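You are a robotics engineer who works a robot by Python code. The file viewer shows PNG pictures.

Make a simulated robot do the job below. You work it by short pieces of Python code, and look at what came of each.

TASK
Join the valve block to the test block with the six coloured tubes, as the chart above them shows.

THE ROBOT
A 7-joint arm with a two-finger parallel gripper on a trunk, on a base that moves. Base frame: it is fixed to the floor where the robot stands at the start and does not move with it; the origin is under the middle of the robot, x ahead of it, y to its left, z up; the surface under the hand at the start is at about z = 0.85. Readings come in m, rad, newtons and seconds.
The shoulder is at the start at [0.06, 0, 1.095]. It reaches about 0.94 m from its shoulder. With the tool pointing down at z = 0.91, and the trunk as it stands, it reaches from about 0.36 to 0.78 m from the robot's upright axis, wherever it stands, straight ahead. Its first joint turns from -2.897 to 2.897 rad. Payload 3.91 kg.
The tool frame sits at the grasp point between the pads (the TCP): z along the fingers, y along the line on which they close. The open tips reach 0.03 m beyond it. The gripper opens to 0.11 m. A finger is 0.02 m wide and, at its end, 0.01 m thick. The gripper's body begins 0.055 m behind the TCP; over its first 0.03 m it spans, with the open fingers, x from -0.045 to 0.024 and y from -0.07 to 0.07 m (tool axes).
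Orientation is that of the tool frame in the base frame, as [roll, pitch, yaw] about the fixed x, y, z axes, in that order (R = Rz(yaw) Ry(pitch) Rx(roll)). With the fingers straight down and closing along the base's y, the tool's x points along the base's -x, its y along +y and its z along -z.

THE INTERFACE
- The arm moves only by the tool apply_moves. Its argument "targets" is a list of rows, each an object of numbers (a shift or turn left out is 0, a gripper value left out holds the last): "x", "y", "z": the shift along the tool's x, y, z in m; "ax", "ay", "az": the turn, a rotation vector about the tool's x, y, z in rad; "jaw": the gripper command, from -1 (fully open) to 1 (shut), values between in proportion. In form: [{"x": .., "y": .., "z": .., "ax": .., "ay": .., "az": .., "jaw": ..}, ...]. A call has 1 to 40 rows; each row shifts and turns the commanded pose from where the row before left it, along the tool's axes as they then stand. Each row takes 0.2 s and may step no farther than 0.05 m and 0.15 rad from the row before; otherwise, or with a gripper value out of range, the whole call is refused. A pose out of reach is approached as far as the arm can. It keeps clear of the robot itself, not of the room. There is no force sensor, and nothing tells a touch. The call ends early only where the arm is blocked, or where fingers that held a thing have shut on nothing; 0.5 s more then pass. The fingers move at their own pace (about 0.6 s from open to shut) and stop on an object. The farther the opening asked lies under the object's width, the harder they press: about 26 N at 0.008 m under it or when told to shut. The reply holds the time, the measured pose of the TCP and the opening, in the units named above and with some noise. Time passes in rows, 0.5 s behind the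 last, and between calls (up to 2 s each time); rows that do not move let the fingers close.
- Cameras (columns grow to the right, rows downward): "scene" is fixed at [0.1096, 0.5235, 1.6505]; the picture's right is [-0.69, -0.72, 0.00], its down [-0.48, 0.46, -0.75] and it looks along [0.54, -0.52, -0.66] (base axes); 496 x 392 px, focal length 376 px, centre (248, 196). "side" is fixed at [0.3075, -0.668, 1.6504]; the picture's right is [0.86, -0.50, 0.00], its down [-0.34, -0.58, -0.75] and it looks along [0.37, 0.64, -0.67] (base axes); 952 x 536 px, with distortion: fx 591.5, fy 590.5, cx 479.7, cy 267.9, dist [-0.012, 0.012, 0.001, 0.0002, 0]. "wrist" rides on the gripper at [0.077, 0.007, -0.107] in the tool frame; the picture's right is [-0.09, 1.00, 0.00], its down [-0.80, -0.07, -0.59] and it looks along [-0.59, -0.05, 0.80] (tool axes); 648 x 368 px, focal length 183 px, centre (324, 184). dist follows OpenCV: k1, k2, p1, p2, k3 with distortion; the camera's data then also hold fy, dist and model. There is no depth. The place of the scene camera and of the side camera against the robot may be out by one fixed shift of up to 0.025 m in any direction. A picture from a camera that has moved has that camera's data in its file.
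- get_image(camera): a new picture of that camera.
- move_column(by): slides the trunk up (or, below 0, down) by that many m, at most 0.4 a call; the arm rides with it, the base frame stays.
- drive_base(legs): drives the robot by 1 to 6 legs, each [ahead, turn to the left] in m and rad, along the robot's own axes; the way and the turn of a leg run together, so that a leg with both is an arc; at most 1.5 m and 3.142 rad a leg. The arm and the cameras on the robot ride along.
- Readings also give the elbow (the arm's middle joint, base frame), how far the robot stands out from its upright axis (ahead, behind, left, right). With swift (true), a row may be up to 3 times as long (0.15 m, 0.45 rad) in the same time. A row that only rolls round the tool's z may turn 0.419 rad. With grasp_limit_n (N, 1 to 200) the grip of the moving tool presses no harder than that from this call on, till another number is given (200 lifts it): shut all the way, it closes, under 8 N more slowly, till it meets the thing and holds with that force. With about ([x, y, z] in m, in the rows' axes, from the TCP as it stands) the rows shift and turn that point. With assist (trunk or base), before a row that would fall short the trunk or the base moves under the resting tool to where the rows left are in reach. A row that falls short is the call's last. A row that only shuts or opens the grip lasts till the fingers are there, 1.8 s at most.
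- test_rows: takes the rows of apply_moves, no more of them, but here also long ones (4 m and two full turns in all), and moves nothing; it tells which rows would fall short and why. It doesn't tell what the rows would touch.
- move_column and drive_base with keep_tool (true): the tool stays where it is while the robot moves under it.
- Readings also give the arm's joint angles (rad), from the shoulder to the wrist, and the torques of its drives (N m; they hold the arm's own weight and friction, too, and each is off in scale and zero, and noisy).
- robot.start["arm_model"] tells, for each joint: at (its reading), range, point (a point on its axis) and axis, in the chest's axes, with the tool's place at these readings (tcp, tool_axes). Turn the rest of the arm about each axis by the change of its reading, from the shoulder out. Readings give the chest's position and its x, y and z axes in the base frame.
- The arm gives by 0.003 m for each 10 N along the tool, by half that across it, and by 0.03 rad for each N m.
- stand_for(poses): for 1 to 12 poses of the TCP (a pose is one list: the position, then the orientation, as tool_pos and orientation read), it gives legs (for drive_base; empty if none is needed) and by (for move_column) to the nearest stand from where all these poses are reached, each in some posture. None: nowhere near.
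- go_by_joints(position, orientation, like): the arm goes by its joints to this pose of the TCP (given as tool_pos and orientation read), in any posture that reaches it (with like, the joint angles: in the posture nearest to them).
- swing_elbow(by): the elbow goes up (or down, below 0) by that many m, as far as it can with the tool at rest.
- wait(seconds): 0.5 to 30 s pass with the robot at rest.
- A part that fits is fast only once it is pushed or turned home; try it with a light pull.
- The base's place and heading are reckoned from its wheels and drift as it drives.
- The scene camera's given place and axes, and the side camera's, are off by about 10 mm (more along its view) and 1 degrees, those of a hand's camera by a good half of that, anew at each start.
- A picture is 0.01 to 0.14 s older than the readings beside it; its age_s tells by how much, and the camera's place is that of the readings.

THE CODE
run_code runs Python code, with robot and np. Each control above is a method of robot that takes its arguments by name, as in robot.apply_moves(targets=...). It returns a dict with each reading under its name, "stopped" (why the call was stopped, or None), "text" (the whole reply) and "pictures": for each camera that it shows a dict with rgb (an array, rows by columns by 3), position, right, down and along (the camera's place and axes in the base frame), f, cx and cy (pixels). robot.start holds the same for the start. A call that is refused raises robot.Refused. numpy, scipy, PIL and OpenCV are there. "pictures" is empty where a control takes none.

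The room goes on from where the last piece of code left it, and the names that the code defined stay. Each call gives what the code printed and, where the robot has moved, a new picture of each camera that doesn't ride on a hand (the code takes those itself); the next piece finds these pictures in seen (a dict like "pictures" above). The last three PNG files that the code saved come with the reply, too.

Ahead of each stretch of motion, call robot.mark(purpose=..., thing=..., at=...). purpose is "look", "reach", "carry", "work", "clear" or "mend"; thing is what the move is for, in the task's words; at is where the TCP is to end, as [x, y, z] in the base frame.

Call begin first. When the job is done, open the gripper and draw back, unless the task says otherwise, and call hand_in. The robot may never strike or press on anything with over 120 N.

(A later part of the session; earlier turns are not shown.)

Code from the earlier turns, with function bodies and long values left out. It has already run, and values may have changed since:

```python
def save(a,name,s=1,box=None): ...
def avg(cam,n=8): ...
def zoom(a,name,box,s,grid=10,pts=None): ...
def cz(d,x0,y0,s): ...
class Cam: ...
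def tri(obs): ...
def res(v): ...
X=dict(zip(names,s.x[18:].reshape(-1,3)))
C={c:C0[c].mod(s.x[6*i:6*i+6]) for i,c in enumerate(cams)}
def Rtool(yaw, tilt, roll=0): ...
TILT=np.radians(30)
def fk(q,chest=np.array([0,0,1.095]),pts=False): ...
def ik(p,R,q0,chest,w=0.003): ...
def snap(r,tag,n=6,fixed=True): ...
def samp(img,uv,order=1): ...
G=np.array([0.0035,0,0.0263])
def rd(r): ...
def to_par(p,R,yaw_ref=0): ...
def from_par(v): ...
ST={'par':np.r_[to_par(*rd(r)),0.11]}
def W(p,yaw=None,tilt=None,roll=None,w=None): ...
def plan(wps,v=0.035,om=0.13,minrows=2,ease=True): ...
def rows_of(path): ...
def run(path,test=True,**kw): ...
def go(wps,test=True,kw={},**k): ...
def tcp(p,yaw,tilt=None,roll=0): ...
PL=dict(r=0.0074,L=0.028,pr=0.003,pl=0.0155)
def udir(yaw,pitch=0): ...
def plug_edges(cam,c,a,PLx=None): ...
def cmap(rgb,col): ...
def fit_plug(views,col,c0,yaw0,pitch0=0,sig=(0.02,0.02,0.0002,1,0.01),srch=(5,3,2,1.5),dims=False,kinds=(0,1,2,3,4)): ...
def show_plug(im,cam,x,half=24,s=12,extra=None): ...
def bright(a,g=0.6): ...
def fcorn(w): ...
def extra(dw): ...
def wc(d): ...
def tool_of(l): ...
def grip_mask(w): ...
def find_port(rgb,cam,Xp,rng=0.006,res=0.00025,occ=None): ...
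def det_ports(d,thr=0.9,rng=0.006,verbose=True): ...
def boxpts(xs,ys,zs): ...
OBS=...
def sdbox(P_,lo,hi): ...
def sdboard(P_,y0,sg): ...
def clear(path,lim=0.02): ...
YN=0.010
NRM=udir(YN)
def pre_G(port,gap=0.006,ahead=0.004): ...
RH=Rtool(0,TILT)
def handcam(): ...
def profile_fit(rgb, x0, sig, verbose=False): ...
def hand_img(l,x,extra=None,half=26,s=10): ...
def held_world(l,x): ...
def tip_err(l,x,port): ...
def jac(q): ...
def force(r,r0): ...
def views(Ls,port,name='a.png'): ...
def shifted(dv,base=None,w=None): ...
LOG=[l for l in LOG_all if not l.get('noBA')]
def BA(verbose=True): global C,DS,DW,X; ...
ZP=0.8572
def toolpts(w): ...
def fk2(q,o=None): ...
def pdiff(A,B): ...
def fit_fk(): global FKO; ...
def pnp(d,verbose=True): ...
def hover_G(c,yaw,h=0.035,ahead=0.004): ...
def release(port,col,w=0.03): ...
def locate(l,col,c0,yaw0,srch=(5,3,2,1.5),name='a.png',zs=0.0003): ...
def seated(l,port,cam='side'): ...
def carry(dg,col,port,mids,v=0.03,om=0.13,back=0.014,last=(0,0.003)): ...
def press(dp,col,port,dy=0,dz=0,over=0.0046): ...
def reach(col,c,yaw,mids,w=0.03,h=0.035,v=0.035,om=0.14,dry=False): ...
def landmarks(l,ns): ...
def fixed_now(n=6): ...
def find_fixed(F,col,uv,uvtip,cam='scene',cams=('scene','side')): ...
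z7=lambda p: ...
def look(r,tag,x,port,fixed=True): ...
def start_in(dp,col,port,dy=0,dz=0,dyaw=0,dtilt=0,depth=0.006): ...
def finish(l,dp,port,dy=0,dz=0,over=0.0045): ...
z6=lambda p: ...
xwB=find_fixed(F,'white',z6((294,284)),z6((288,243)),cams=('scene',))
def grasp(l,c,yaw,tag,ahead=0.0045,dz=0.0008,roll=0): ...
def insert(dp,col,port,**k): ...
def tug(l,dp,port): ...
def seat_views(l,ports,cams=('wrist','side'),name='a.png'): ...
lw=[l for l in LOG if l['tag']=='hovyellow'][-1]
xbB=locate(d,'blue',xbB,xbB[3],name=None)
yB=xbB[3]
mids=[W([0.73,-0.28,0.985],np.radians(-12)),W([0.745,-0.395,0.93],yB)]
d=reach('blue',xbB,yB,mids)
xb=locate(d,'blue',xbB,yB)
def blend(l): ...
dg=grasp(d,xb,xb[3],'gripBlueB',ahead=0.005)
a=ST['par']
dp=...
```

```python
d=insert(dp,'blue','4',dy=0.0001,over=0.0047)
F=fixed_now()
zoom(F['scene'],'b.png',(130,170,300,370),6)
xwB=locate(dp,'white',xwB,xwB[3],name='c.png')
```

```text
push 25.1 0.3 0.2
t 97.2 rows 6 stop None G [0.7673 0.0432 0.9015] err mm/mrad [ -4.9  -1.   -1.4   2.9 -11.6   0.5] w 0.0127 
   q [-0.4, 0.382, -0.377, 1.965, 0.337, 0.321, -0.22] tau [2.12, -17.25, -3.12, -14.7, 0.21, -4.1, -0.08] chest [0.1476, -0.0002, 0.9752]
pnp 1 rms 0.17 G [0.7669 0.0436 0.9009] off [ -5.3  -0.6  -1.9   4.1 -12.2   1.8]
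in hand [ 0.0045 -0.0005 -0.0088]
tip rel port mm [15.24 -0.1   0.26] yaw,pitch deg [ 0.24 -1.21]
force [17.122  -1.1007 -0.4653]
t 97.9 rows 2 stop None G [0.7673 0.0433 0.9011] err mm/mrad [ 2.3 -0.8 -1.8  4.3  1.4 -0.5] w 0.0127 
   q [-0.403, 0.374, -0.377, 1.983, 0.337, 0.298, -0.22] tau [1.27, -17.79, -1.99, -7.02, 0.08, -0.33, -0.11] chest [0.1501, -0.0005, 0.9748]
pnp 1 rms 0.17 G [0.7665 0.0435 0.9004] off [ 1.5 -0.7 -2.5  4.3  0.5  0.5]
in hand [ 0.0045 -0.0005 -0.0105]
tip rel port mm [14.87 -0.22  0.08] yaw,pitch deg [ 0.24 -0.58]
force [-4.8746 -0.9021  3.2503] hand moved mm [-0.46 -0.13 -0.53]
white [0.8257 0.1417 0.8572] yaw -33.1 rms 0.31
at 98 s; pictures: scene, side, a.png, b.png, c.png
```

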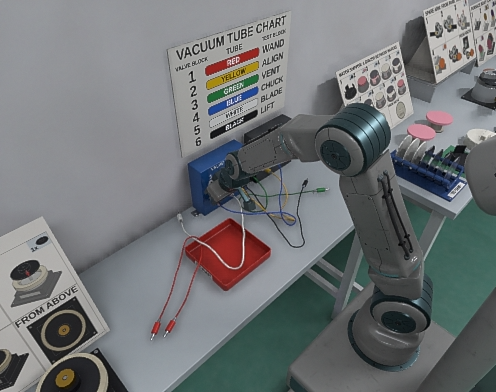

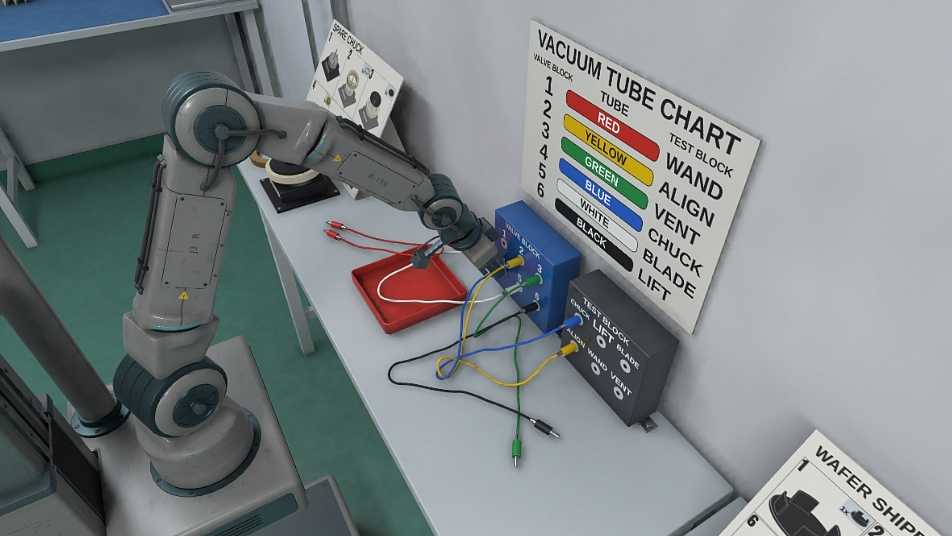

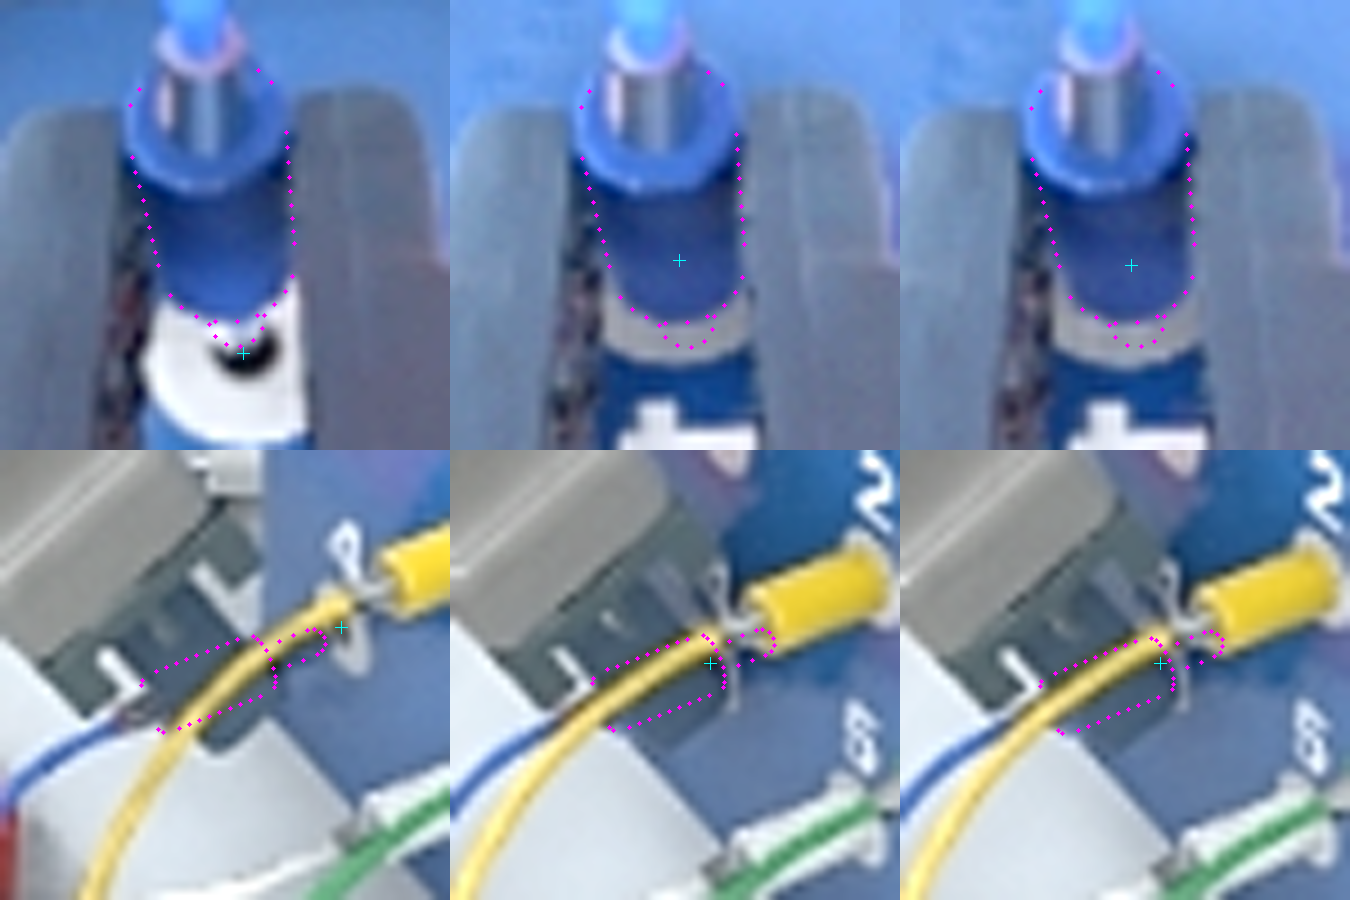

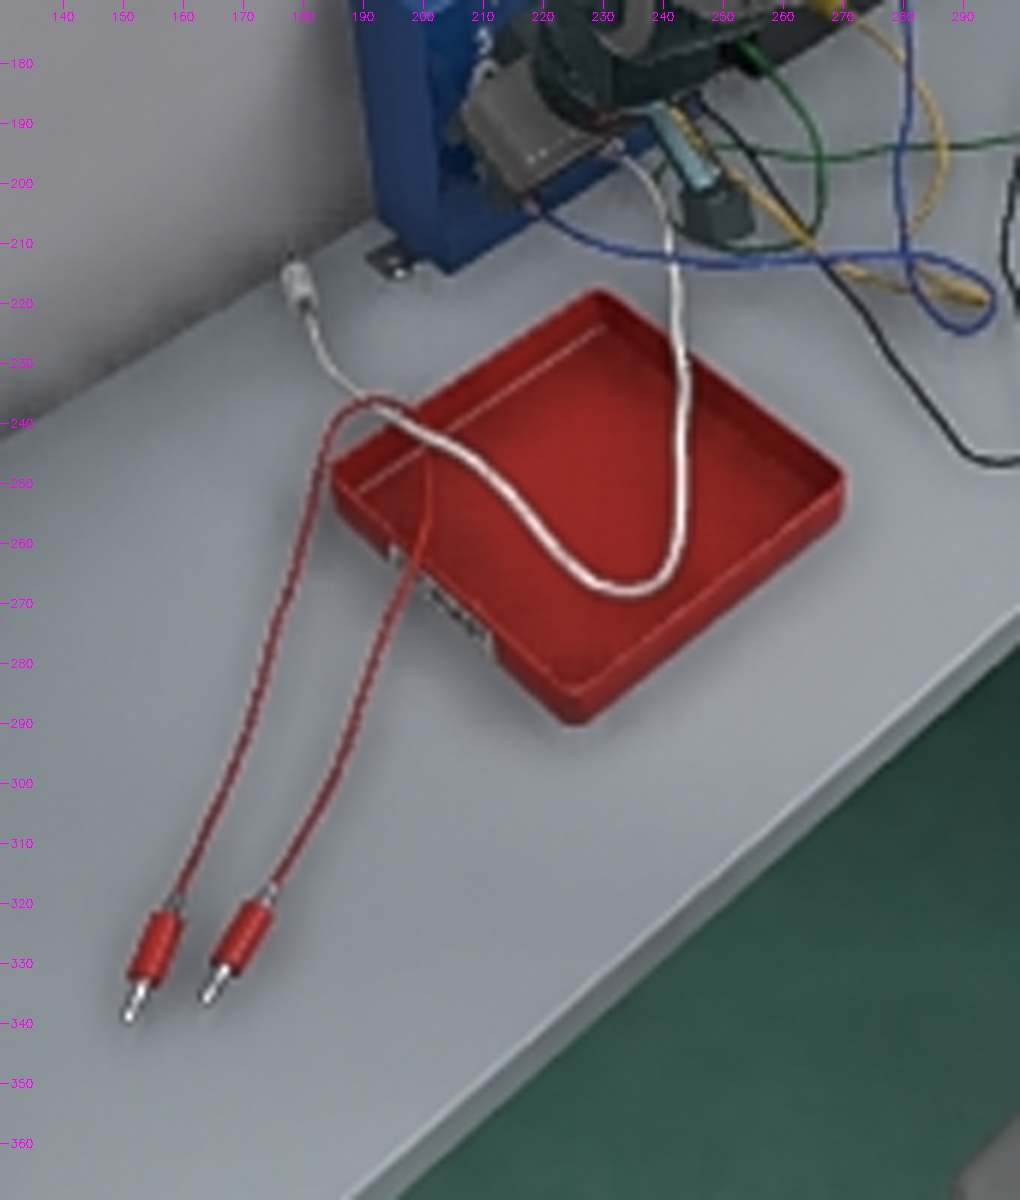

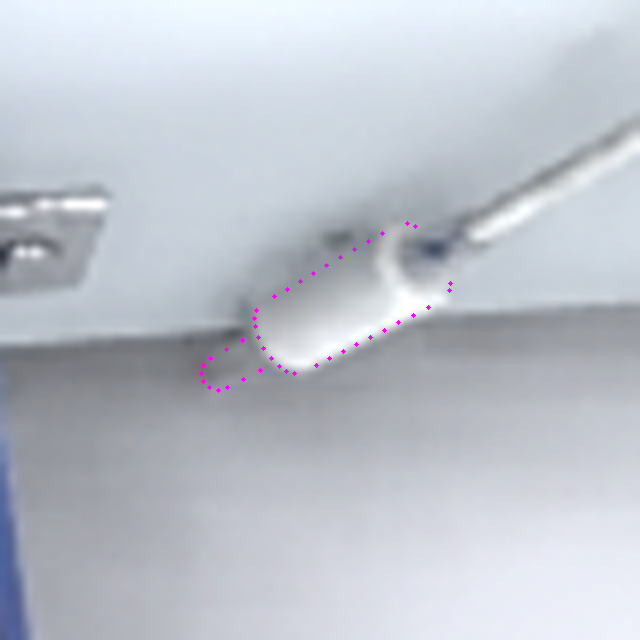

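```python
xr1=find_fixed(F,'red',z6((243,938)),z6((204,1004)));xr2=find_fixed(F,'red',z6((157,948)),z6((125,1024)))
yR=xr2[3];mids=[W([0.70,0.12,0.965],np.radians(35)),W([0.60,0.34,0.945],np.radians(110),w=0.025)]
reach('red',xr2,yR,mids,w=0.025,dry=True)
release('4','blue',w=0.025)
d=reach('red',xr2,yR,mids,w=0.025)
xrB=locate(d,'red',xr2,yR);xrA=locate(d,'red',xr1,xr1[3],name='c.png')
```

```text
red [0.5557 0.3625 0.8566] 113.3 114.9 0.24
red [0.5745 0.3889 0.8569] 125.8 124.5 0.19
clear mm {'finger-valve': 6.4, 'body-valve': 18.5, 'body-plug2': 16.3}
every row is in reach
t 98.4 rows 1 stop None G [0.7645 0.0438 0.9016] err mm/mrad [-0.5 -0.3 -1.3  4.3  1.4 -0.5] w 0.0244 
   q [-0.405, 0.372, -0.375, 1.988, 0.337, 0.295, -0.22] tau [0.44, -17.13, -2.29, -8.25, -0.11, -0.63, -0.07] chest [0.1496, -0.0005, 0.9748]
clear mm {'finger-valve': 6.3, 'finger-plug4': 5.7, 'body-valve': 18.5, 'body-plug2': 16.3}
t 102.6 rows 19 stop None G [0.5763 0.3843 0.8943] err mm/mrad [-0.6 -1.3 -0.9  2.4 -3.6  4.9] w 0.0244 
   q [-0.412, 0.543, 0.244, 1.709, 0.485, 0.965, -1.864] tau [0.37, -21.74, 1.85, -7.75, 0.72, 0.18, -0.08] chest [0.1488, -0.0005, 0.9746]
pnp 0 rms - G [0.5766 0.384  0.893 ] off [-0.3 -1.6 -2.2  2.1 -4.8  3.5]
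red [0.5725 0.3895 0.8568] yaw 126.1 rms 0.26
red [0.5538 0.3624 0.8569] yaw 115.8 rms 0.19
at 103 s; pictures: scene, side, b.png, a.png, c.png
```

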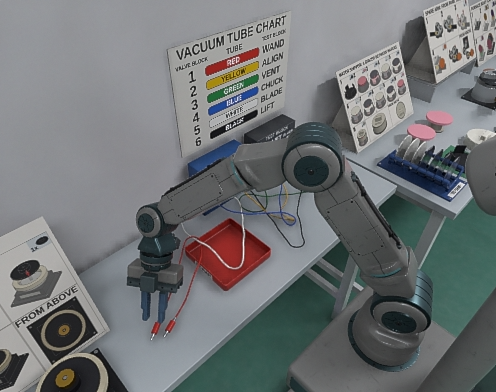

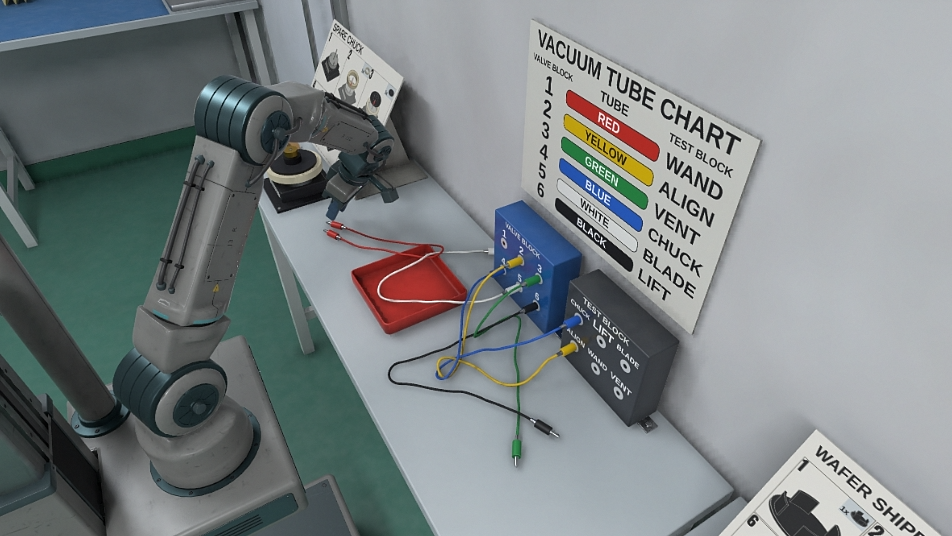

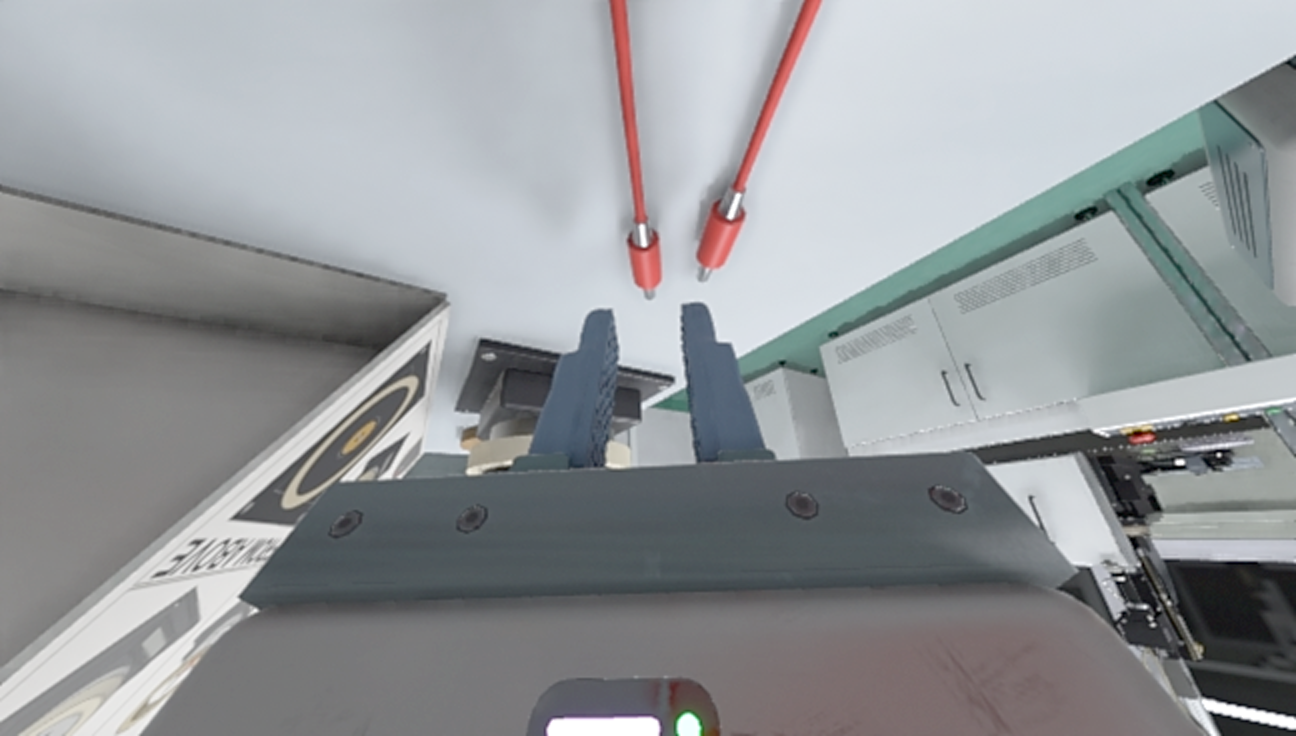

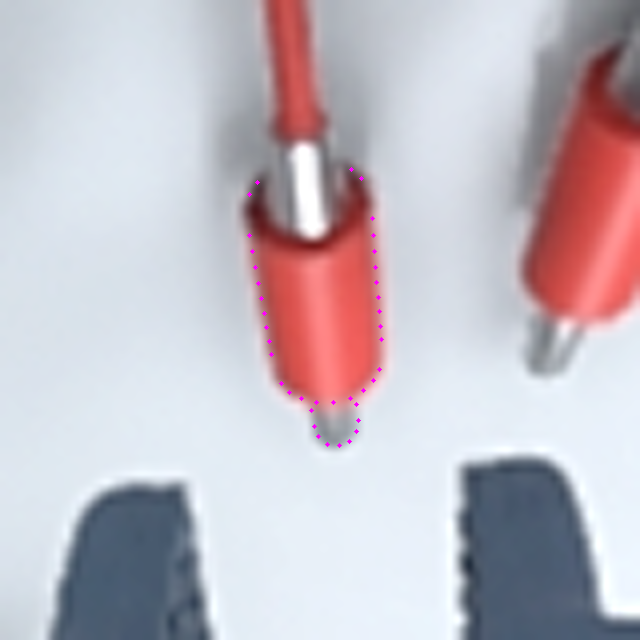

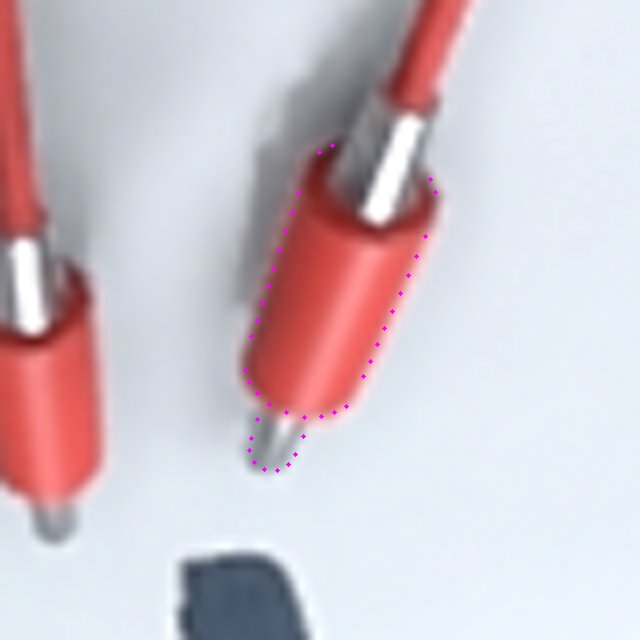

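```python
def grasp(l,c,yaw,tag,ahead=0.005,dz=0.001,roll=0,w=None):
    g=np.array([c[0],c[1],ZP+dz])-ahead*udir(yaw);off=0.6*l['off'][:3]+0.4*np.array([0,-0.0005,-0.0021]);gc=g-off
    h=ST['par'][2]-gc[2]
    path=list(plan([W(gc+[0,0,h*0.45],yaw,TILT,roll,w),W(gc)],v=0.02));clear(path)
    if w is not None:
        for a in path:a[6]=w
    r=run(path);m=snap(r,tag+'0',n=2,fixed=False);det_ports(m,verbose=False);pnp(m)
    e=g-m['G'][:3];a=ST['par'].copy();rows=[]
    if abs(e[2])>0.001 or abs(e@udir(yaw))>0.0015: a[:3]+=e;rows.append(a.copy());print('corr',e)
    a[6]=0;r=run(rows+[a],test=False);dg=snap(r,tag,fixed=False);det_ports(dg,verbose=False);pnp(dg)
    p,R=tool_of(dg);h=RH@(R.T@(np.array([c[0],c[1],ZP])-p)-G);pit=np.arcsin((RH@R.T@udir(yaw))[2])
    dg['x']=profile_fit(dg['wrist']['rgb'],[h[0],h[2],pit],[.001,.0007,.006]);print('prior',h,'in hand',dg['x'])
    return dg
c=xrB[:3]+0.0015*udir(xrB[3]-np.pi/2)-0.0007*udir(xrB[3])
dg=grasp(d,c,xrB[3],'gripRedB',w=0.021)
assert 0.0115<dg['r']['width']<0.0138
a=ST['par']
dp=carry(dg,'red','1',[W(a[:3]+[0.004,-0.004,0.035]),W([0.65,0.25,1.025],np.radians(80)),W([0.705,0.10,1.015],np.radians(22))],last=(0.004,0.005),om=0.14)
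```

```text
clear mm {'finger-table': 2.9}
t 103.8 rows 4 stop None G [0.5766 0.3847 0.858 ] err mm/mrad [-0.7 -2.2 -2.3  5.3 -4.6 -1.4] w 0.0215 
   q [-0.401, 0.599, 0.258, 1.737, 0.494, 0.89, -1.911] tau [0.59, -22.4, 2.14, -7.37, 0.55, 0.24, -0.09] chest [0.1489, -0.0004, 0.9746]
pnp 0 rms - G [0.5764 0.3843 0.8573] off [-0.9 -2.6 -3.   3.7 -4.1 -1.7]
t 104.3 rows 1 stop None G [0.5766 0.3848 0.8582] err mm/mrad [-0.7 -2.1 -2.1  5.3 -2.6 -1.4] w 0.0127 
   q [-0.403, 0.599, 0.258, 1.735, 0.494, 0.89, -1.911] tau [0.85, -21.15, 2.06, -7.49, 0.54, 0.26, -0.11] chest [0.1488, -0.0005, 0.9746]
pnp 0 rms - G [0.5764 0.3849 0.8577] off [-0.9 -2.  -2.7  4.2 -3.  -2.2]
prior [ 0.0053 -0.0011 -0.0005] in hand [ 0.0054 -0.0007  0.0009]
clear mm {'finger-table': 2.9}
t 109.2 rows 21 stop None G [0.7449 0.0428 0.9661] err mm/mrad [-0.8 -0.8 -1.7  3.3  2.4 -0.5] w 0.0127 
   q [-0.3, 0.215, -0.237, 1.974, 0.035, 0.433, 0.044] tau [0.49, -15.84, -1.23, -8.8, -0.18, -0.87, -0.08] chest [0.1488, -0.0005, 0.9744]
pnp 4 rms 0.21 G [0.7451 0.0423 0.9658] off [-0.6 -1.3 -2.   3.7  2.1  0.5]
in hand [ 0.0054 -0.0006 -0.0128]
tip rel port mm [-5.65 -1.15  0.32] yaw,pitch deg [ 0.21 -0.61]
at 109 s; pictures: scene, side, b.png, a.png, c.png
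```

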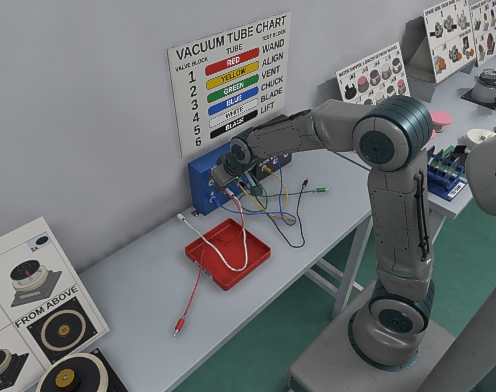

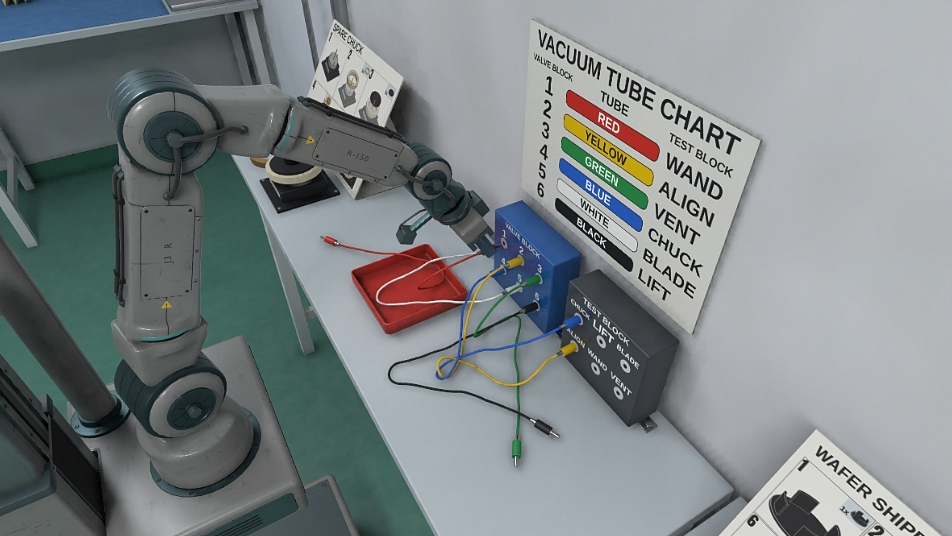

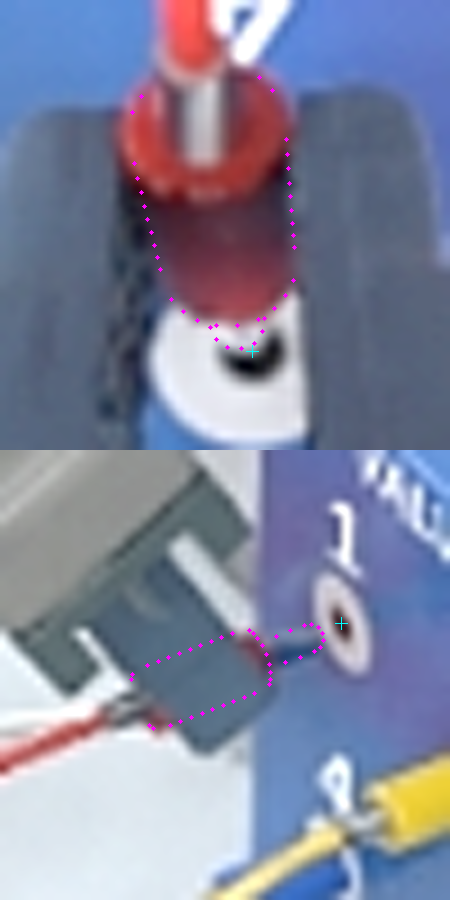

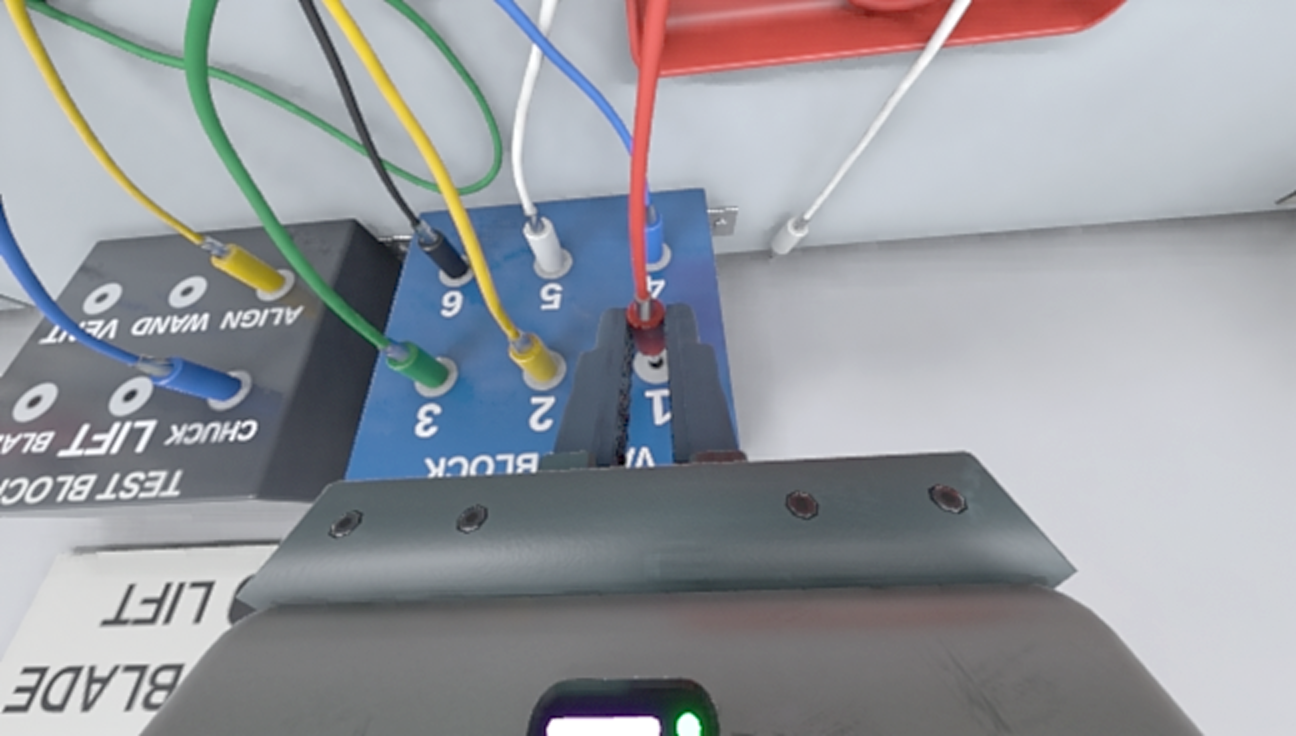

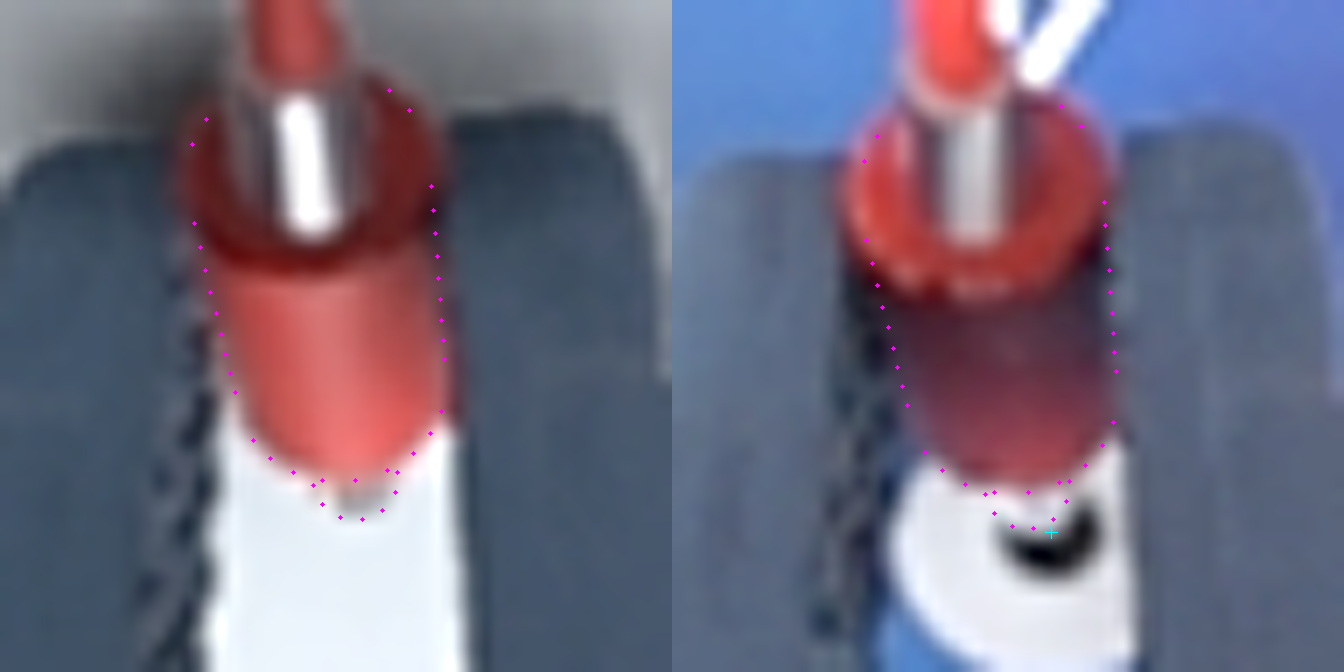

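```python
d=insert(dp,'red','1',dy=-0.0004,over=0.0045)
F=fixed_now()
zoom(F['scene'],'b.png',(130,170,300,370),6);zoom(F['side'],'c.png',(300,215,520,345),7)
xwB=locate(d,'white',xwB,np.radians(-15),name=None)
```

```text
push 25.1 0.7 -0.6
t 110.6 rows 6 stop None G [0.7664 0.0437 0.9659] err mm/mrad [-4.4 -0.9 -1.2 -0.2 -3.6  0.4] w 0.0127 
   q [-0.284, 0.272, -0.227, 1.894, 0.052, 0.464, 0.033] tau [0.45, -14.59, -0.24, -11.64, 0.02, -2.92, -0.09] chest [0.1486, -0.0004, 0.9751]
pnp 3 rms 0.58 G [0.7665 0.0436 0.9655] off [-4.4 -1.1 -1.7  0.2 -4.4 -0.2]
in hand [ 0.0055 -0.0006 -0.0064]
tip rel port mm [15.81 -0.27  0.06] yaw,pitch deg [ 0.01 -0.62]
force [10.7993  1.6654 -2.567 ]
t 111.2 rows 2 stop None G [0.7664 0.0437 0.9657] err mm/mrad [ 1.4 -0.8 -1.5  0.9  3.4  0.5] w 0.0127 
   q [-0.286, 0.265, -0.227, 1.906, 0.051, 0.452, 0.035] tau [-0.17, -15.53, -0.17, -7.46, 0.08, -0.17, -0.11] chest [0.1496, 0.0003, 0.9743]
pnp 3 rms 0.71 G [0.766  0.0441 0.9655] off [ 1.  -0.5 -1.7  1.6  2.4  0.4]
in hand [ 0.0054 -0.0005 -0.0034]
tip rel port mm [15.26  0.29  0.43] yaw,pitch deg [ 0.09 -0.06]
force [-3.2256  1.3225 -0.5457] hand moved mm [-0.46  0.51  0.02]
white [0.8245 0.1394 0.8572] yaw -16.8 rms 0.42
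at 111 s; pictures: scene, side, a.png, b.png, c.png
```

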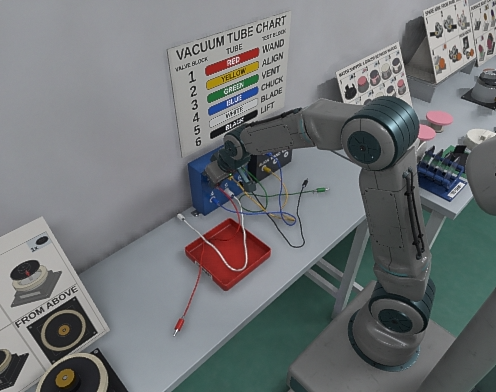

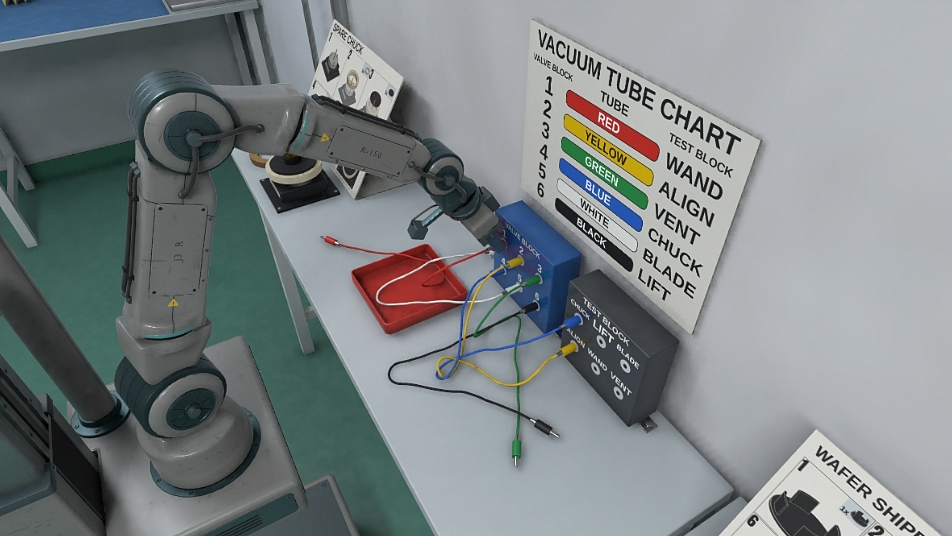

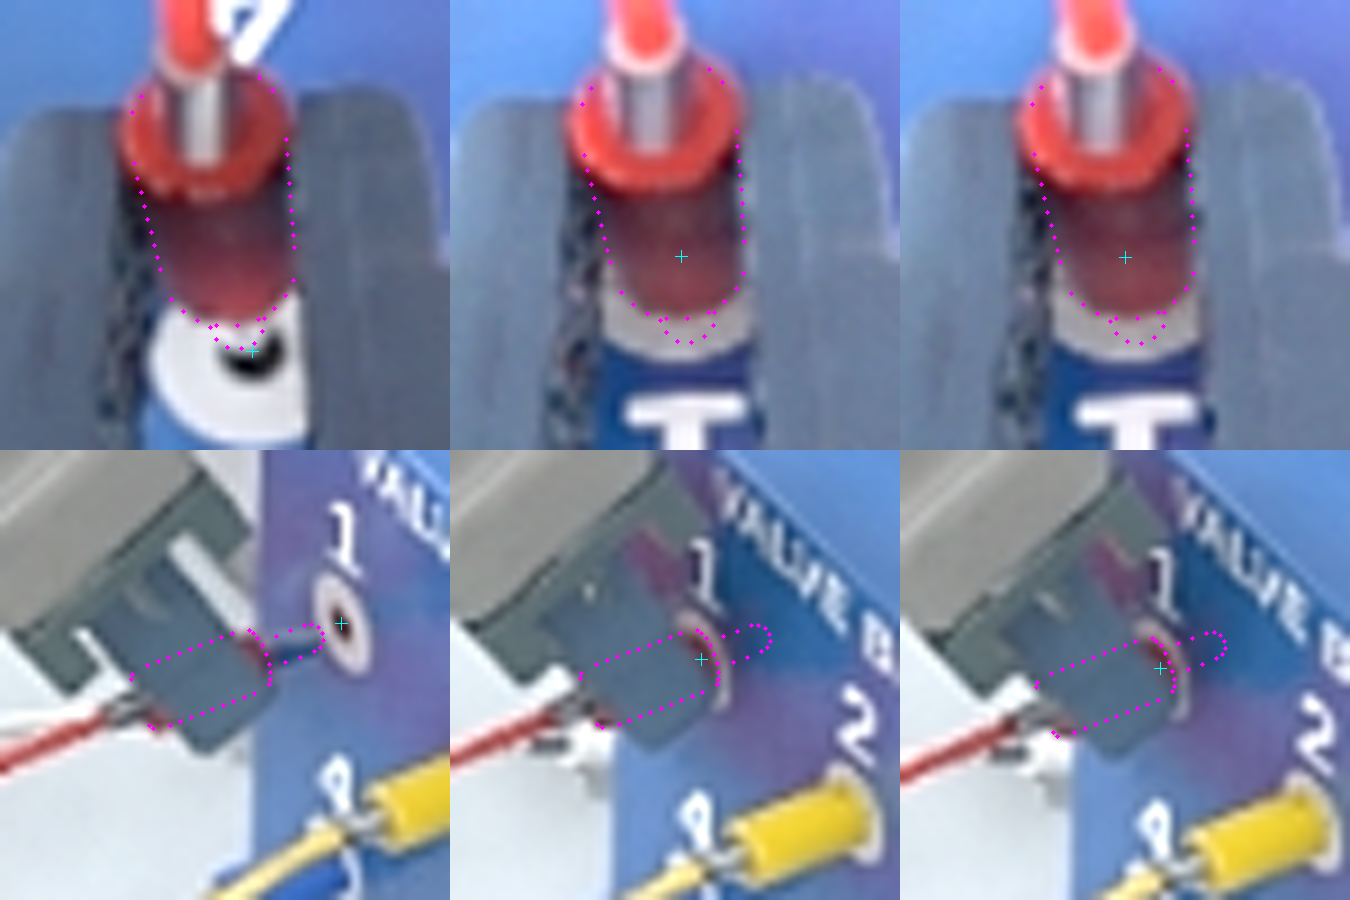

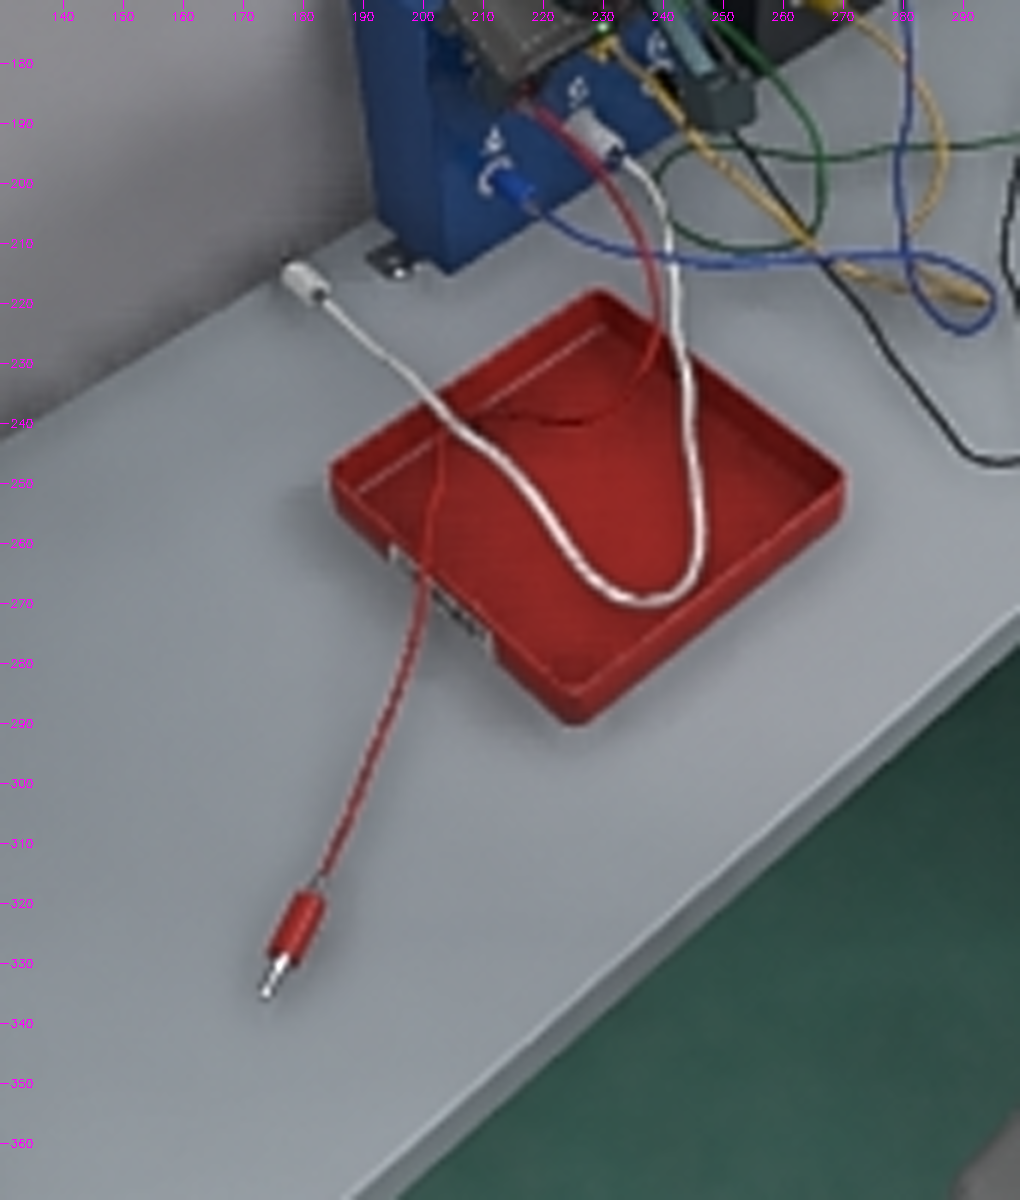

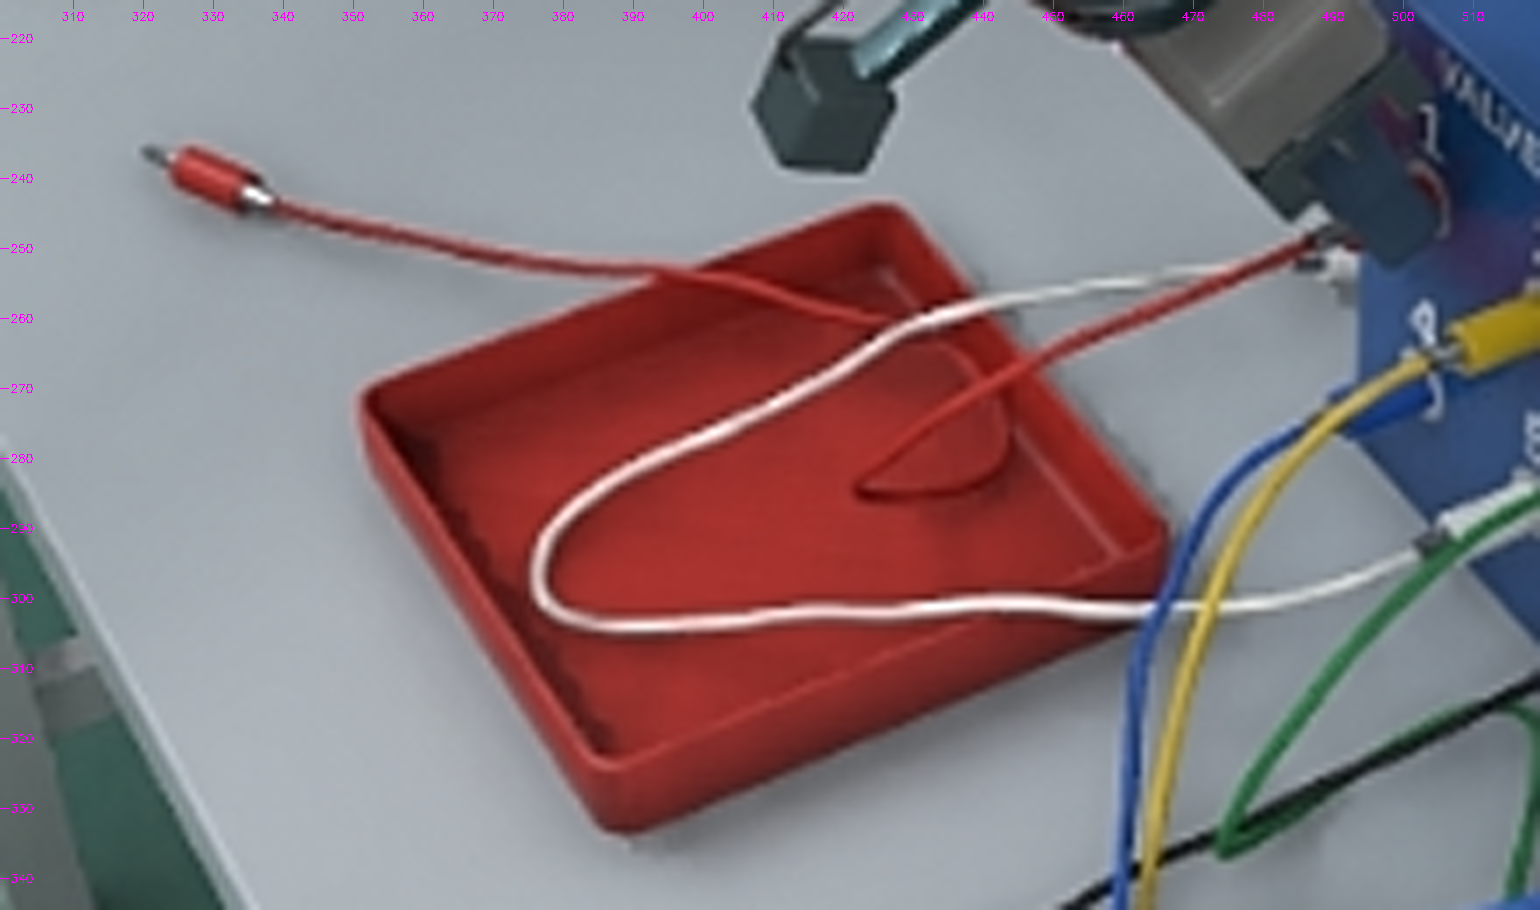

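```python
OBS['wall']=([.849,-1,0],[2,1,2])
xrA=find_fixed(F,'red',z6((296,927)),z6((263,999)))
print(find_fixed(F,'white',z6((303,279)),z6((272,256)),cams=('scene',)))
yW=np.radians(-16);mids=[W([0.755,0.125,0.985],np.radians(-12)),W([0.80,0.147,0.925],yW)]
reach('white',xwB,yW,mids,w=0.026,dry=True)
release('1','red',w=0.026)
d=reach('white',xwB,yW,mids,w=0.026)
xw=locate(d,'white',xwB,yW)
```

```text
red [0.5445 0.3448 0.8567] 117.6 120.4 0.23
white [0.8244 0.1362 0.8572] -0.1 4.0 0.16
[ 0.8244  0.1362  0.8572 -0.0026 -0.0002  0.0064  0.0248  0.0028  0.016 ]
clear mm {'finger-valve': 6.4, 'finger-wall': 9.0, 'body-valve': 10.4}
every row is in reach
t 111.8 rows 1 stop None G [0.764  0.0439 0.9644] err mm/mrad [-1.  -0.7 -2.8 -0.7  3.4 -0.5] w 0.0257 
   q [-0.291, 0.265, -0.23, 1.911, 0.047, 0.445, 0.04] tau [1.11, -16.77, -0.54, -9.47, 0.07, -0.59, -0.12] chest [0.1495, 0.0003, 0.9743]
clear mm {'finger-valve': 6.2, 'finger-plug1': 5.8, 'finger-wall': 9.0, 'body-valve': 10.4}
t 114.1 rows 9 stop None G [0.8209 0.1402 0.894 ] err mm/mrad [ 0.3 -0.3 -1.2  0.5 -0.6  3.1] w 0.0257 
   q [-0.597, 0.579, -0.38, 1.674, -0.175, 0.485, 0.742] tau [0.36, -22.53, -3.1, -8.31, -0.34, -0.6, -0.07] chest [0.1495, 0.0004, 0.9744]
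pnp 0 rms - G [0.8214 0.1403 0.8937] off [ 0.8 -0.2 -1.5  0.6  0.2  3.4]
white [0.8234 0.1371 0.8573] yaw -7.6 rms 0.32
at 114 s; pictures: scene, side, b.png, a.png
```

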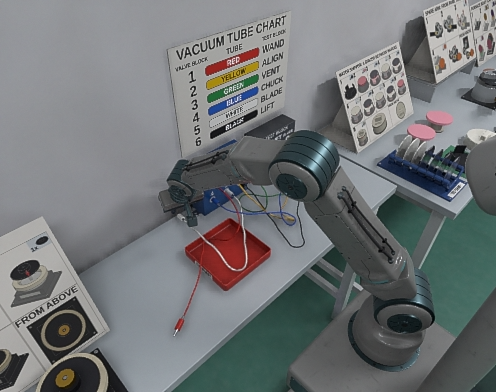

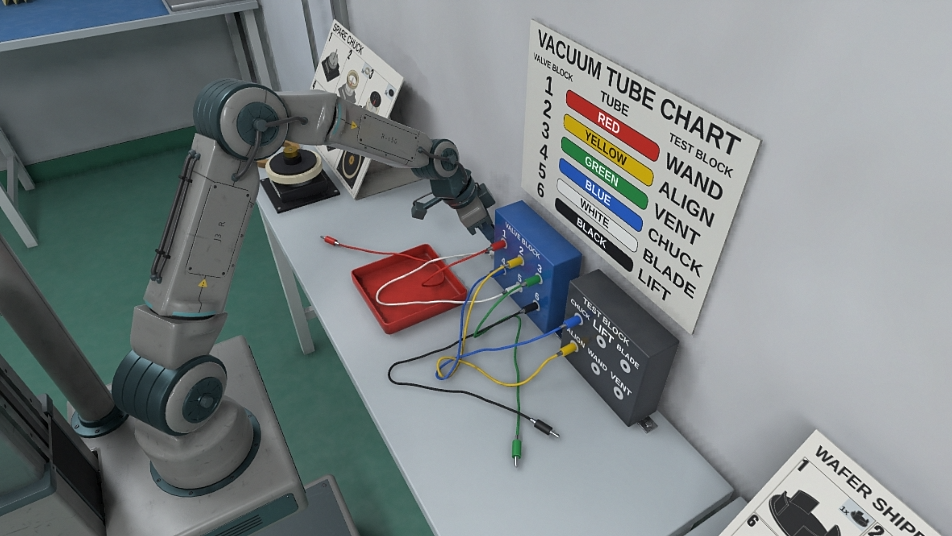

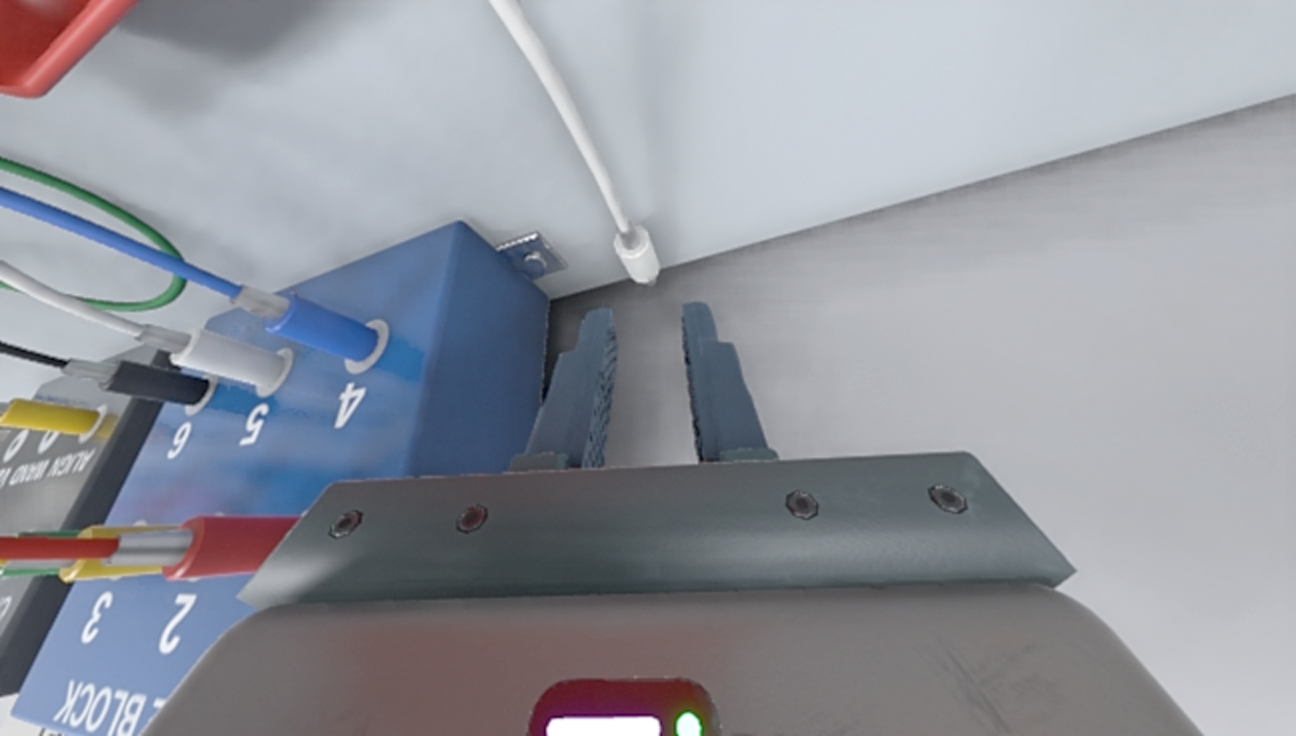

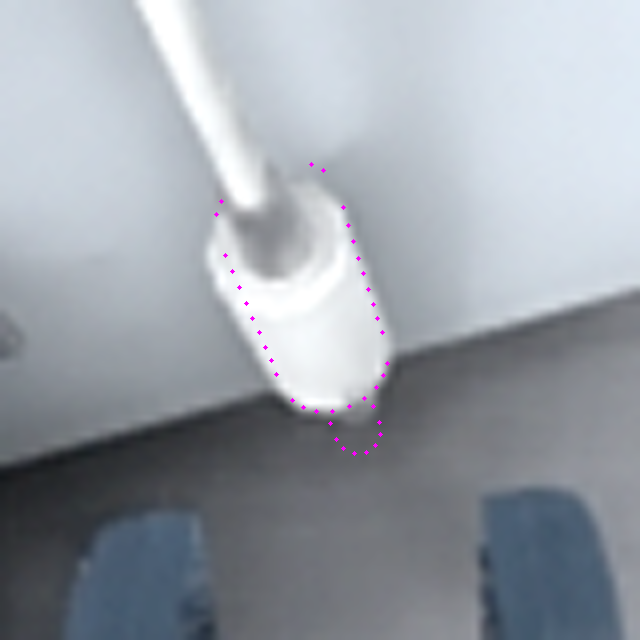

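```python
l1=[l for l in LOG if l['tag']=='pull1'][-1]
d['obs']['vFBL']=np.array([461,219])/2;pnp(d)
vs=[(d['wrist']['rgb'],wc(d)),(l1['wrist']['rgb'],wc(l1)),(F['scene']['rgb'],C['scene'])]
x,e=fit_plug(vs,'white',[0.821,0.1365,0.860],np.radians(-3),np.radians(-14),sig=(.004,.004,.002,.1,.1),srch=(2.5,2,1.5),kinds=(0,1,2));print(x[:3],np.degrees(x[3:5]),e)
save(np.hstack([show_plug(im,cm,x,h,s_) for (im,cm),h,s_ in zip(vs,(24,20,10),(10,12,24))]),'a.png');xw=x
```

```text
pnp 1 rms 0.49 G [0.8222 0.1402 0.8943] off [ 1.5 -0.3 -0.9  0.7  0.3  3.4]
[0.8219 0.1376 0.861 ] [ -7.5277 -10.6482] 0.37989555481199055
at 114 s; pictures: a.png
```

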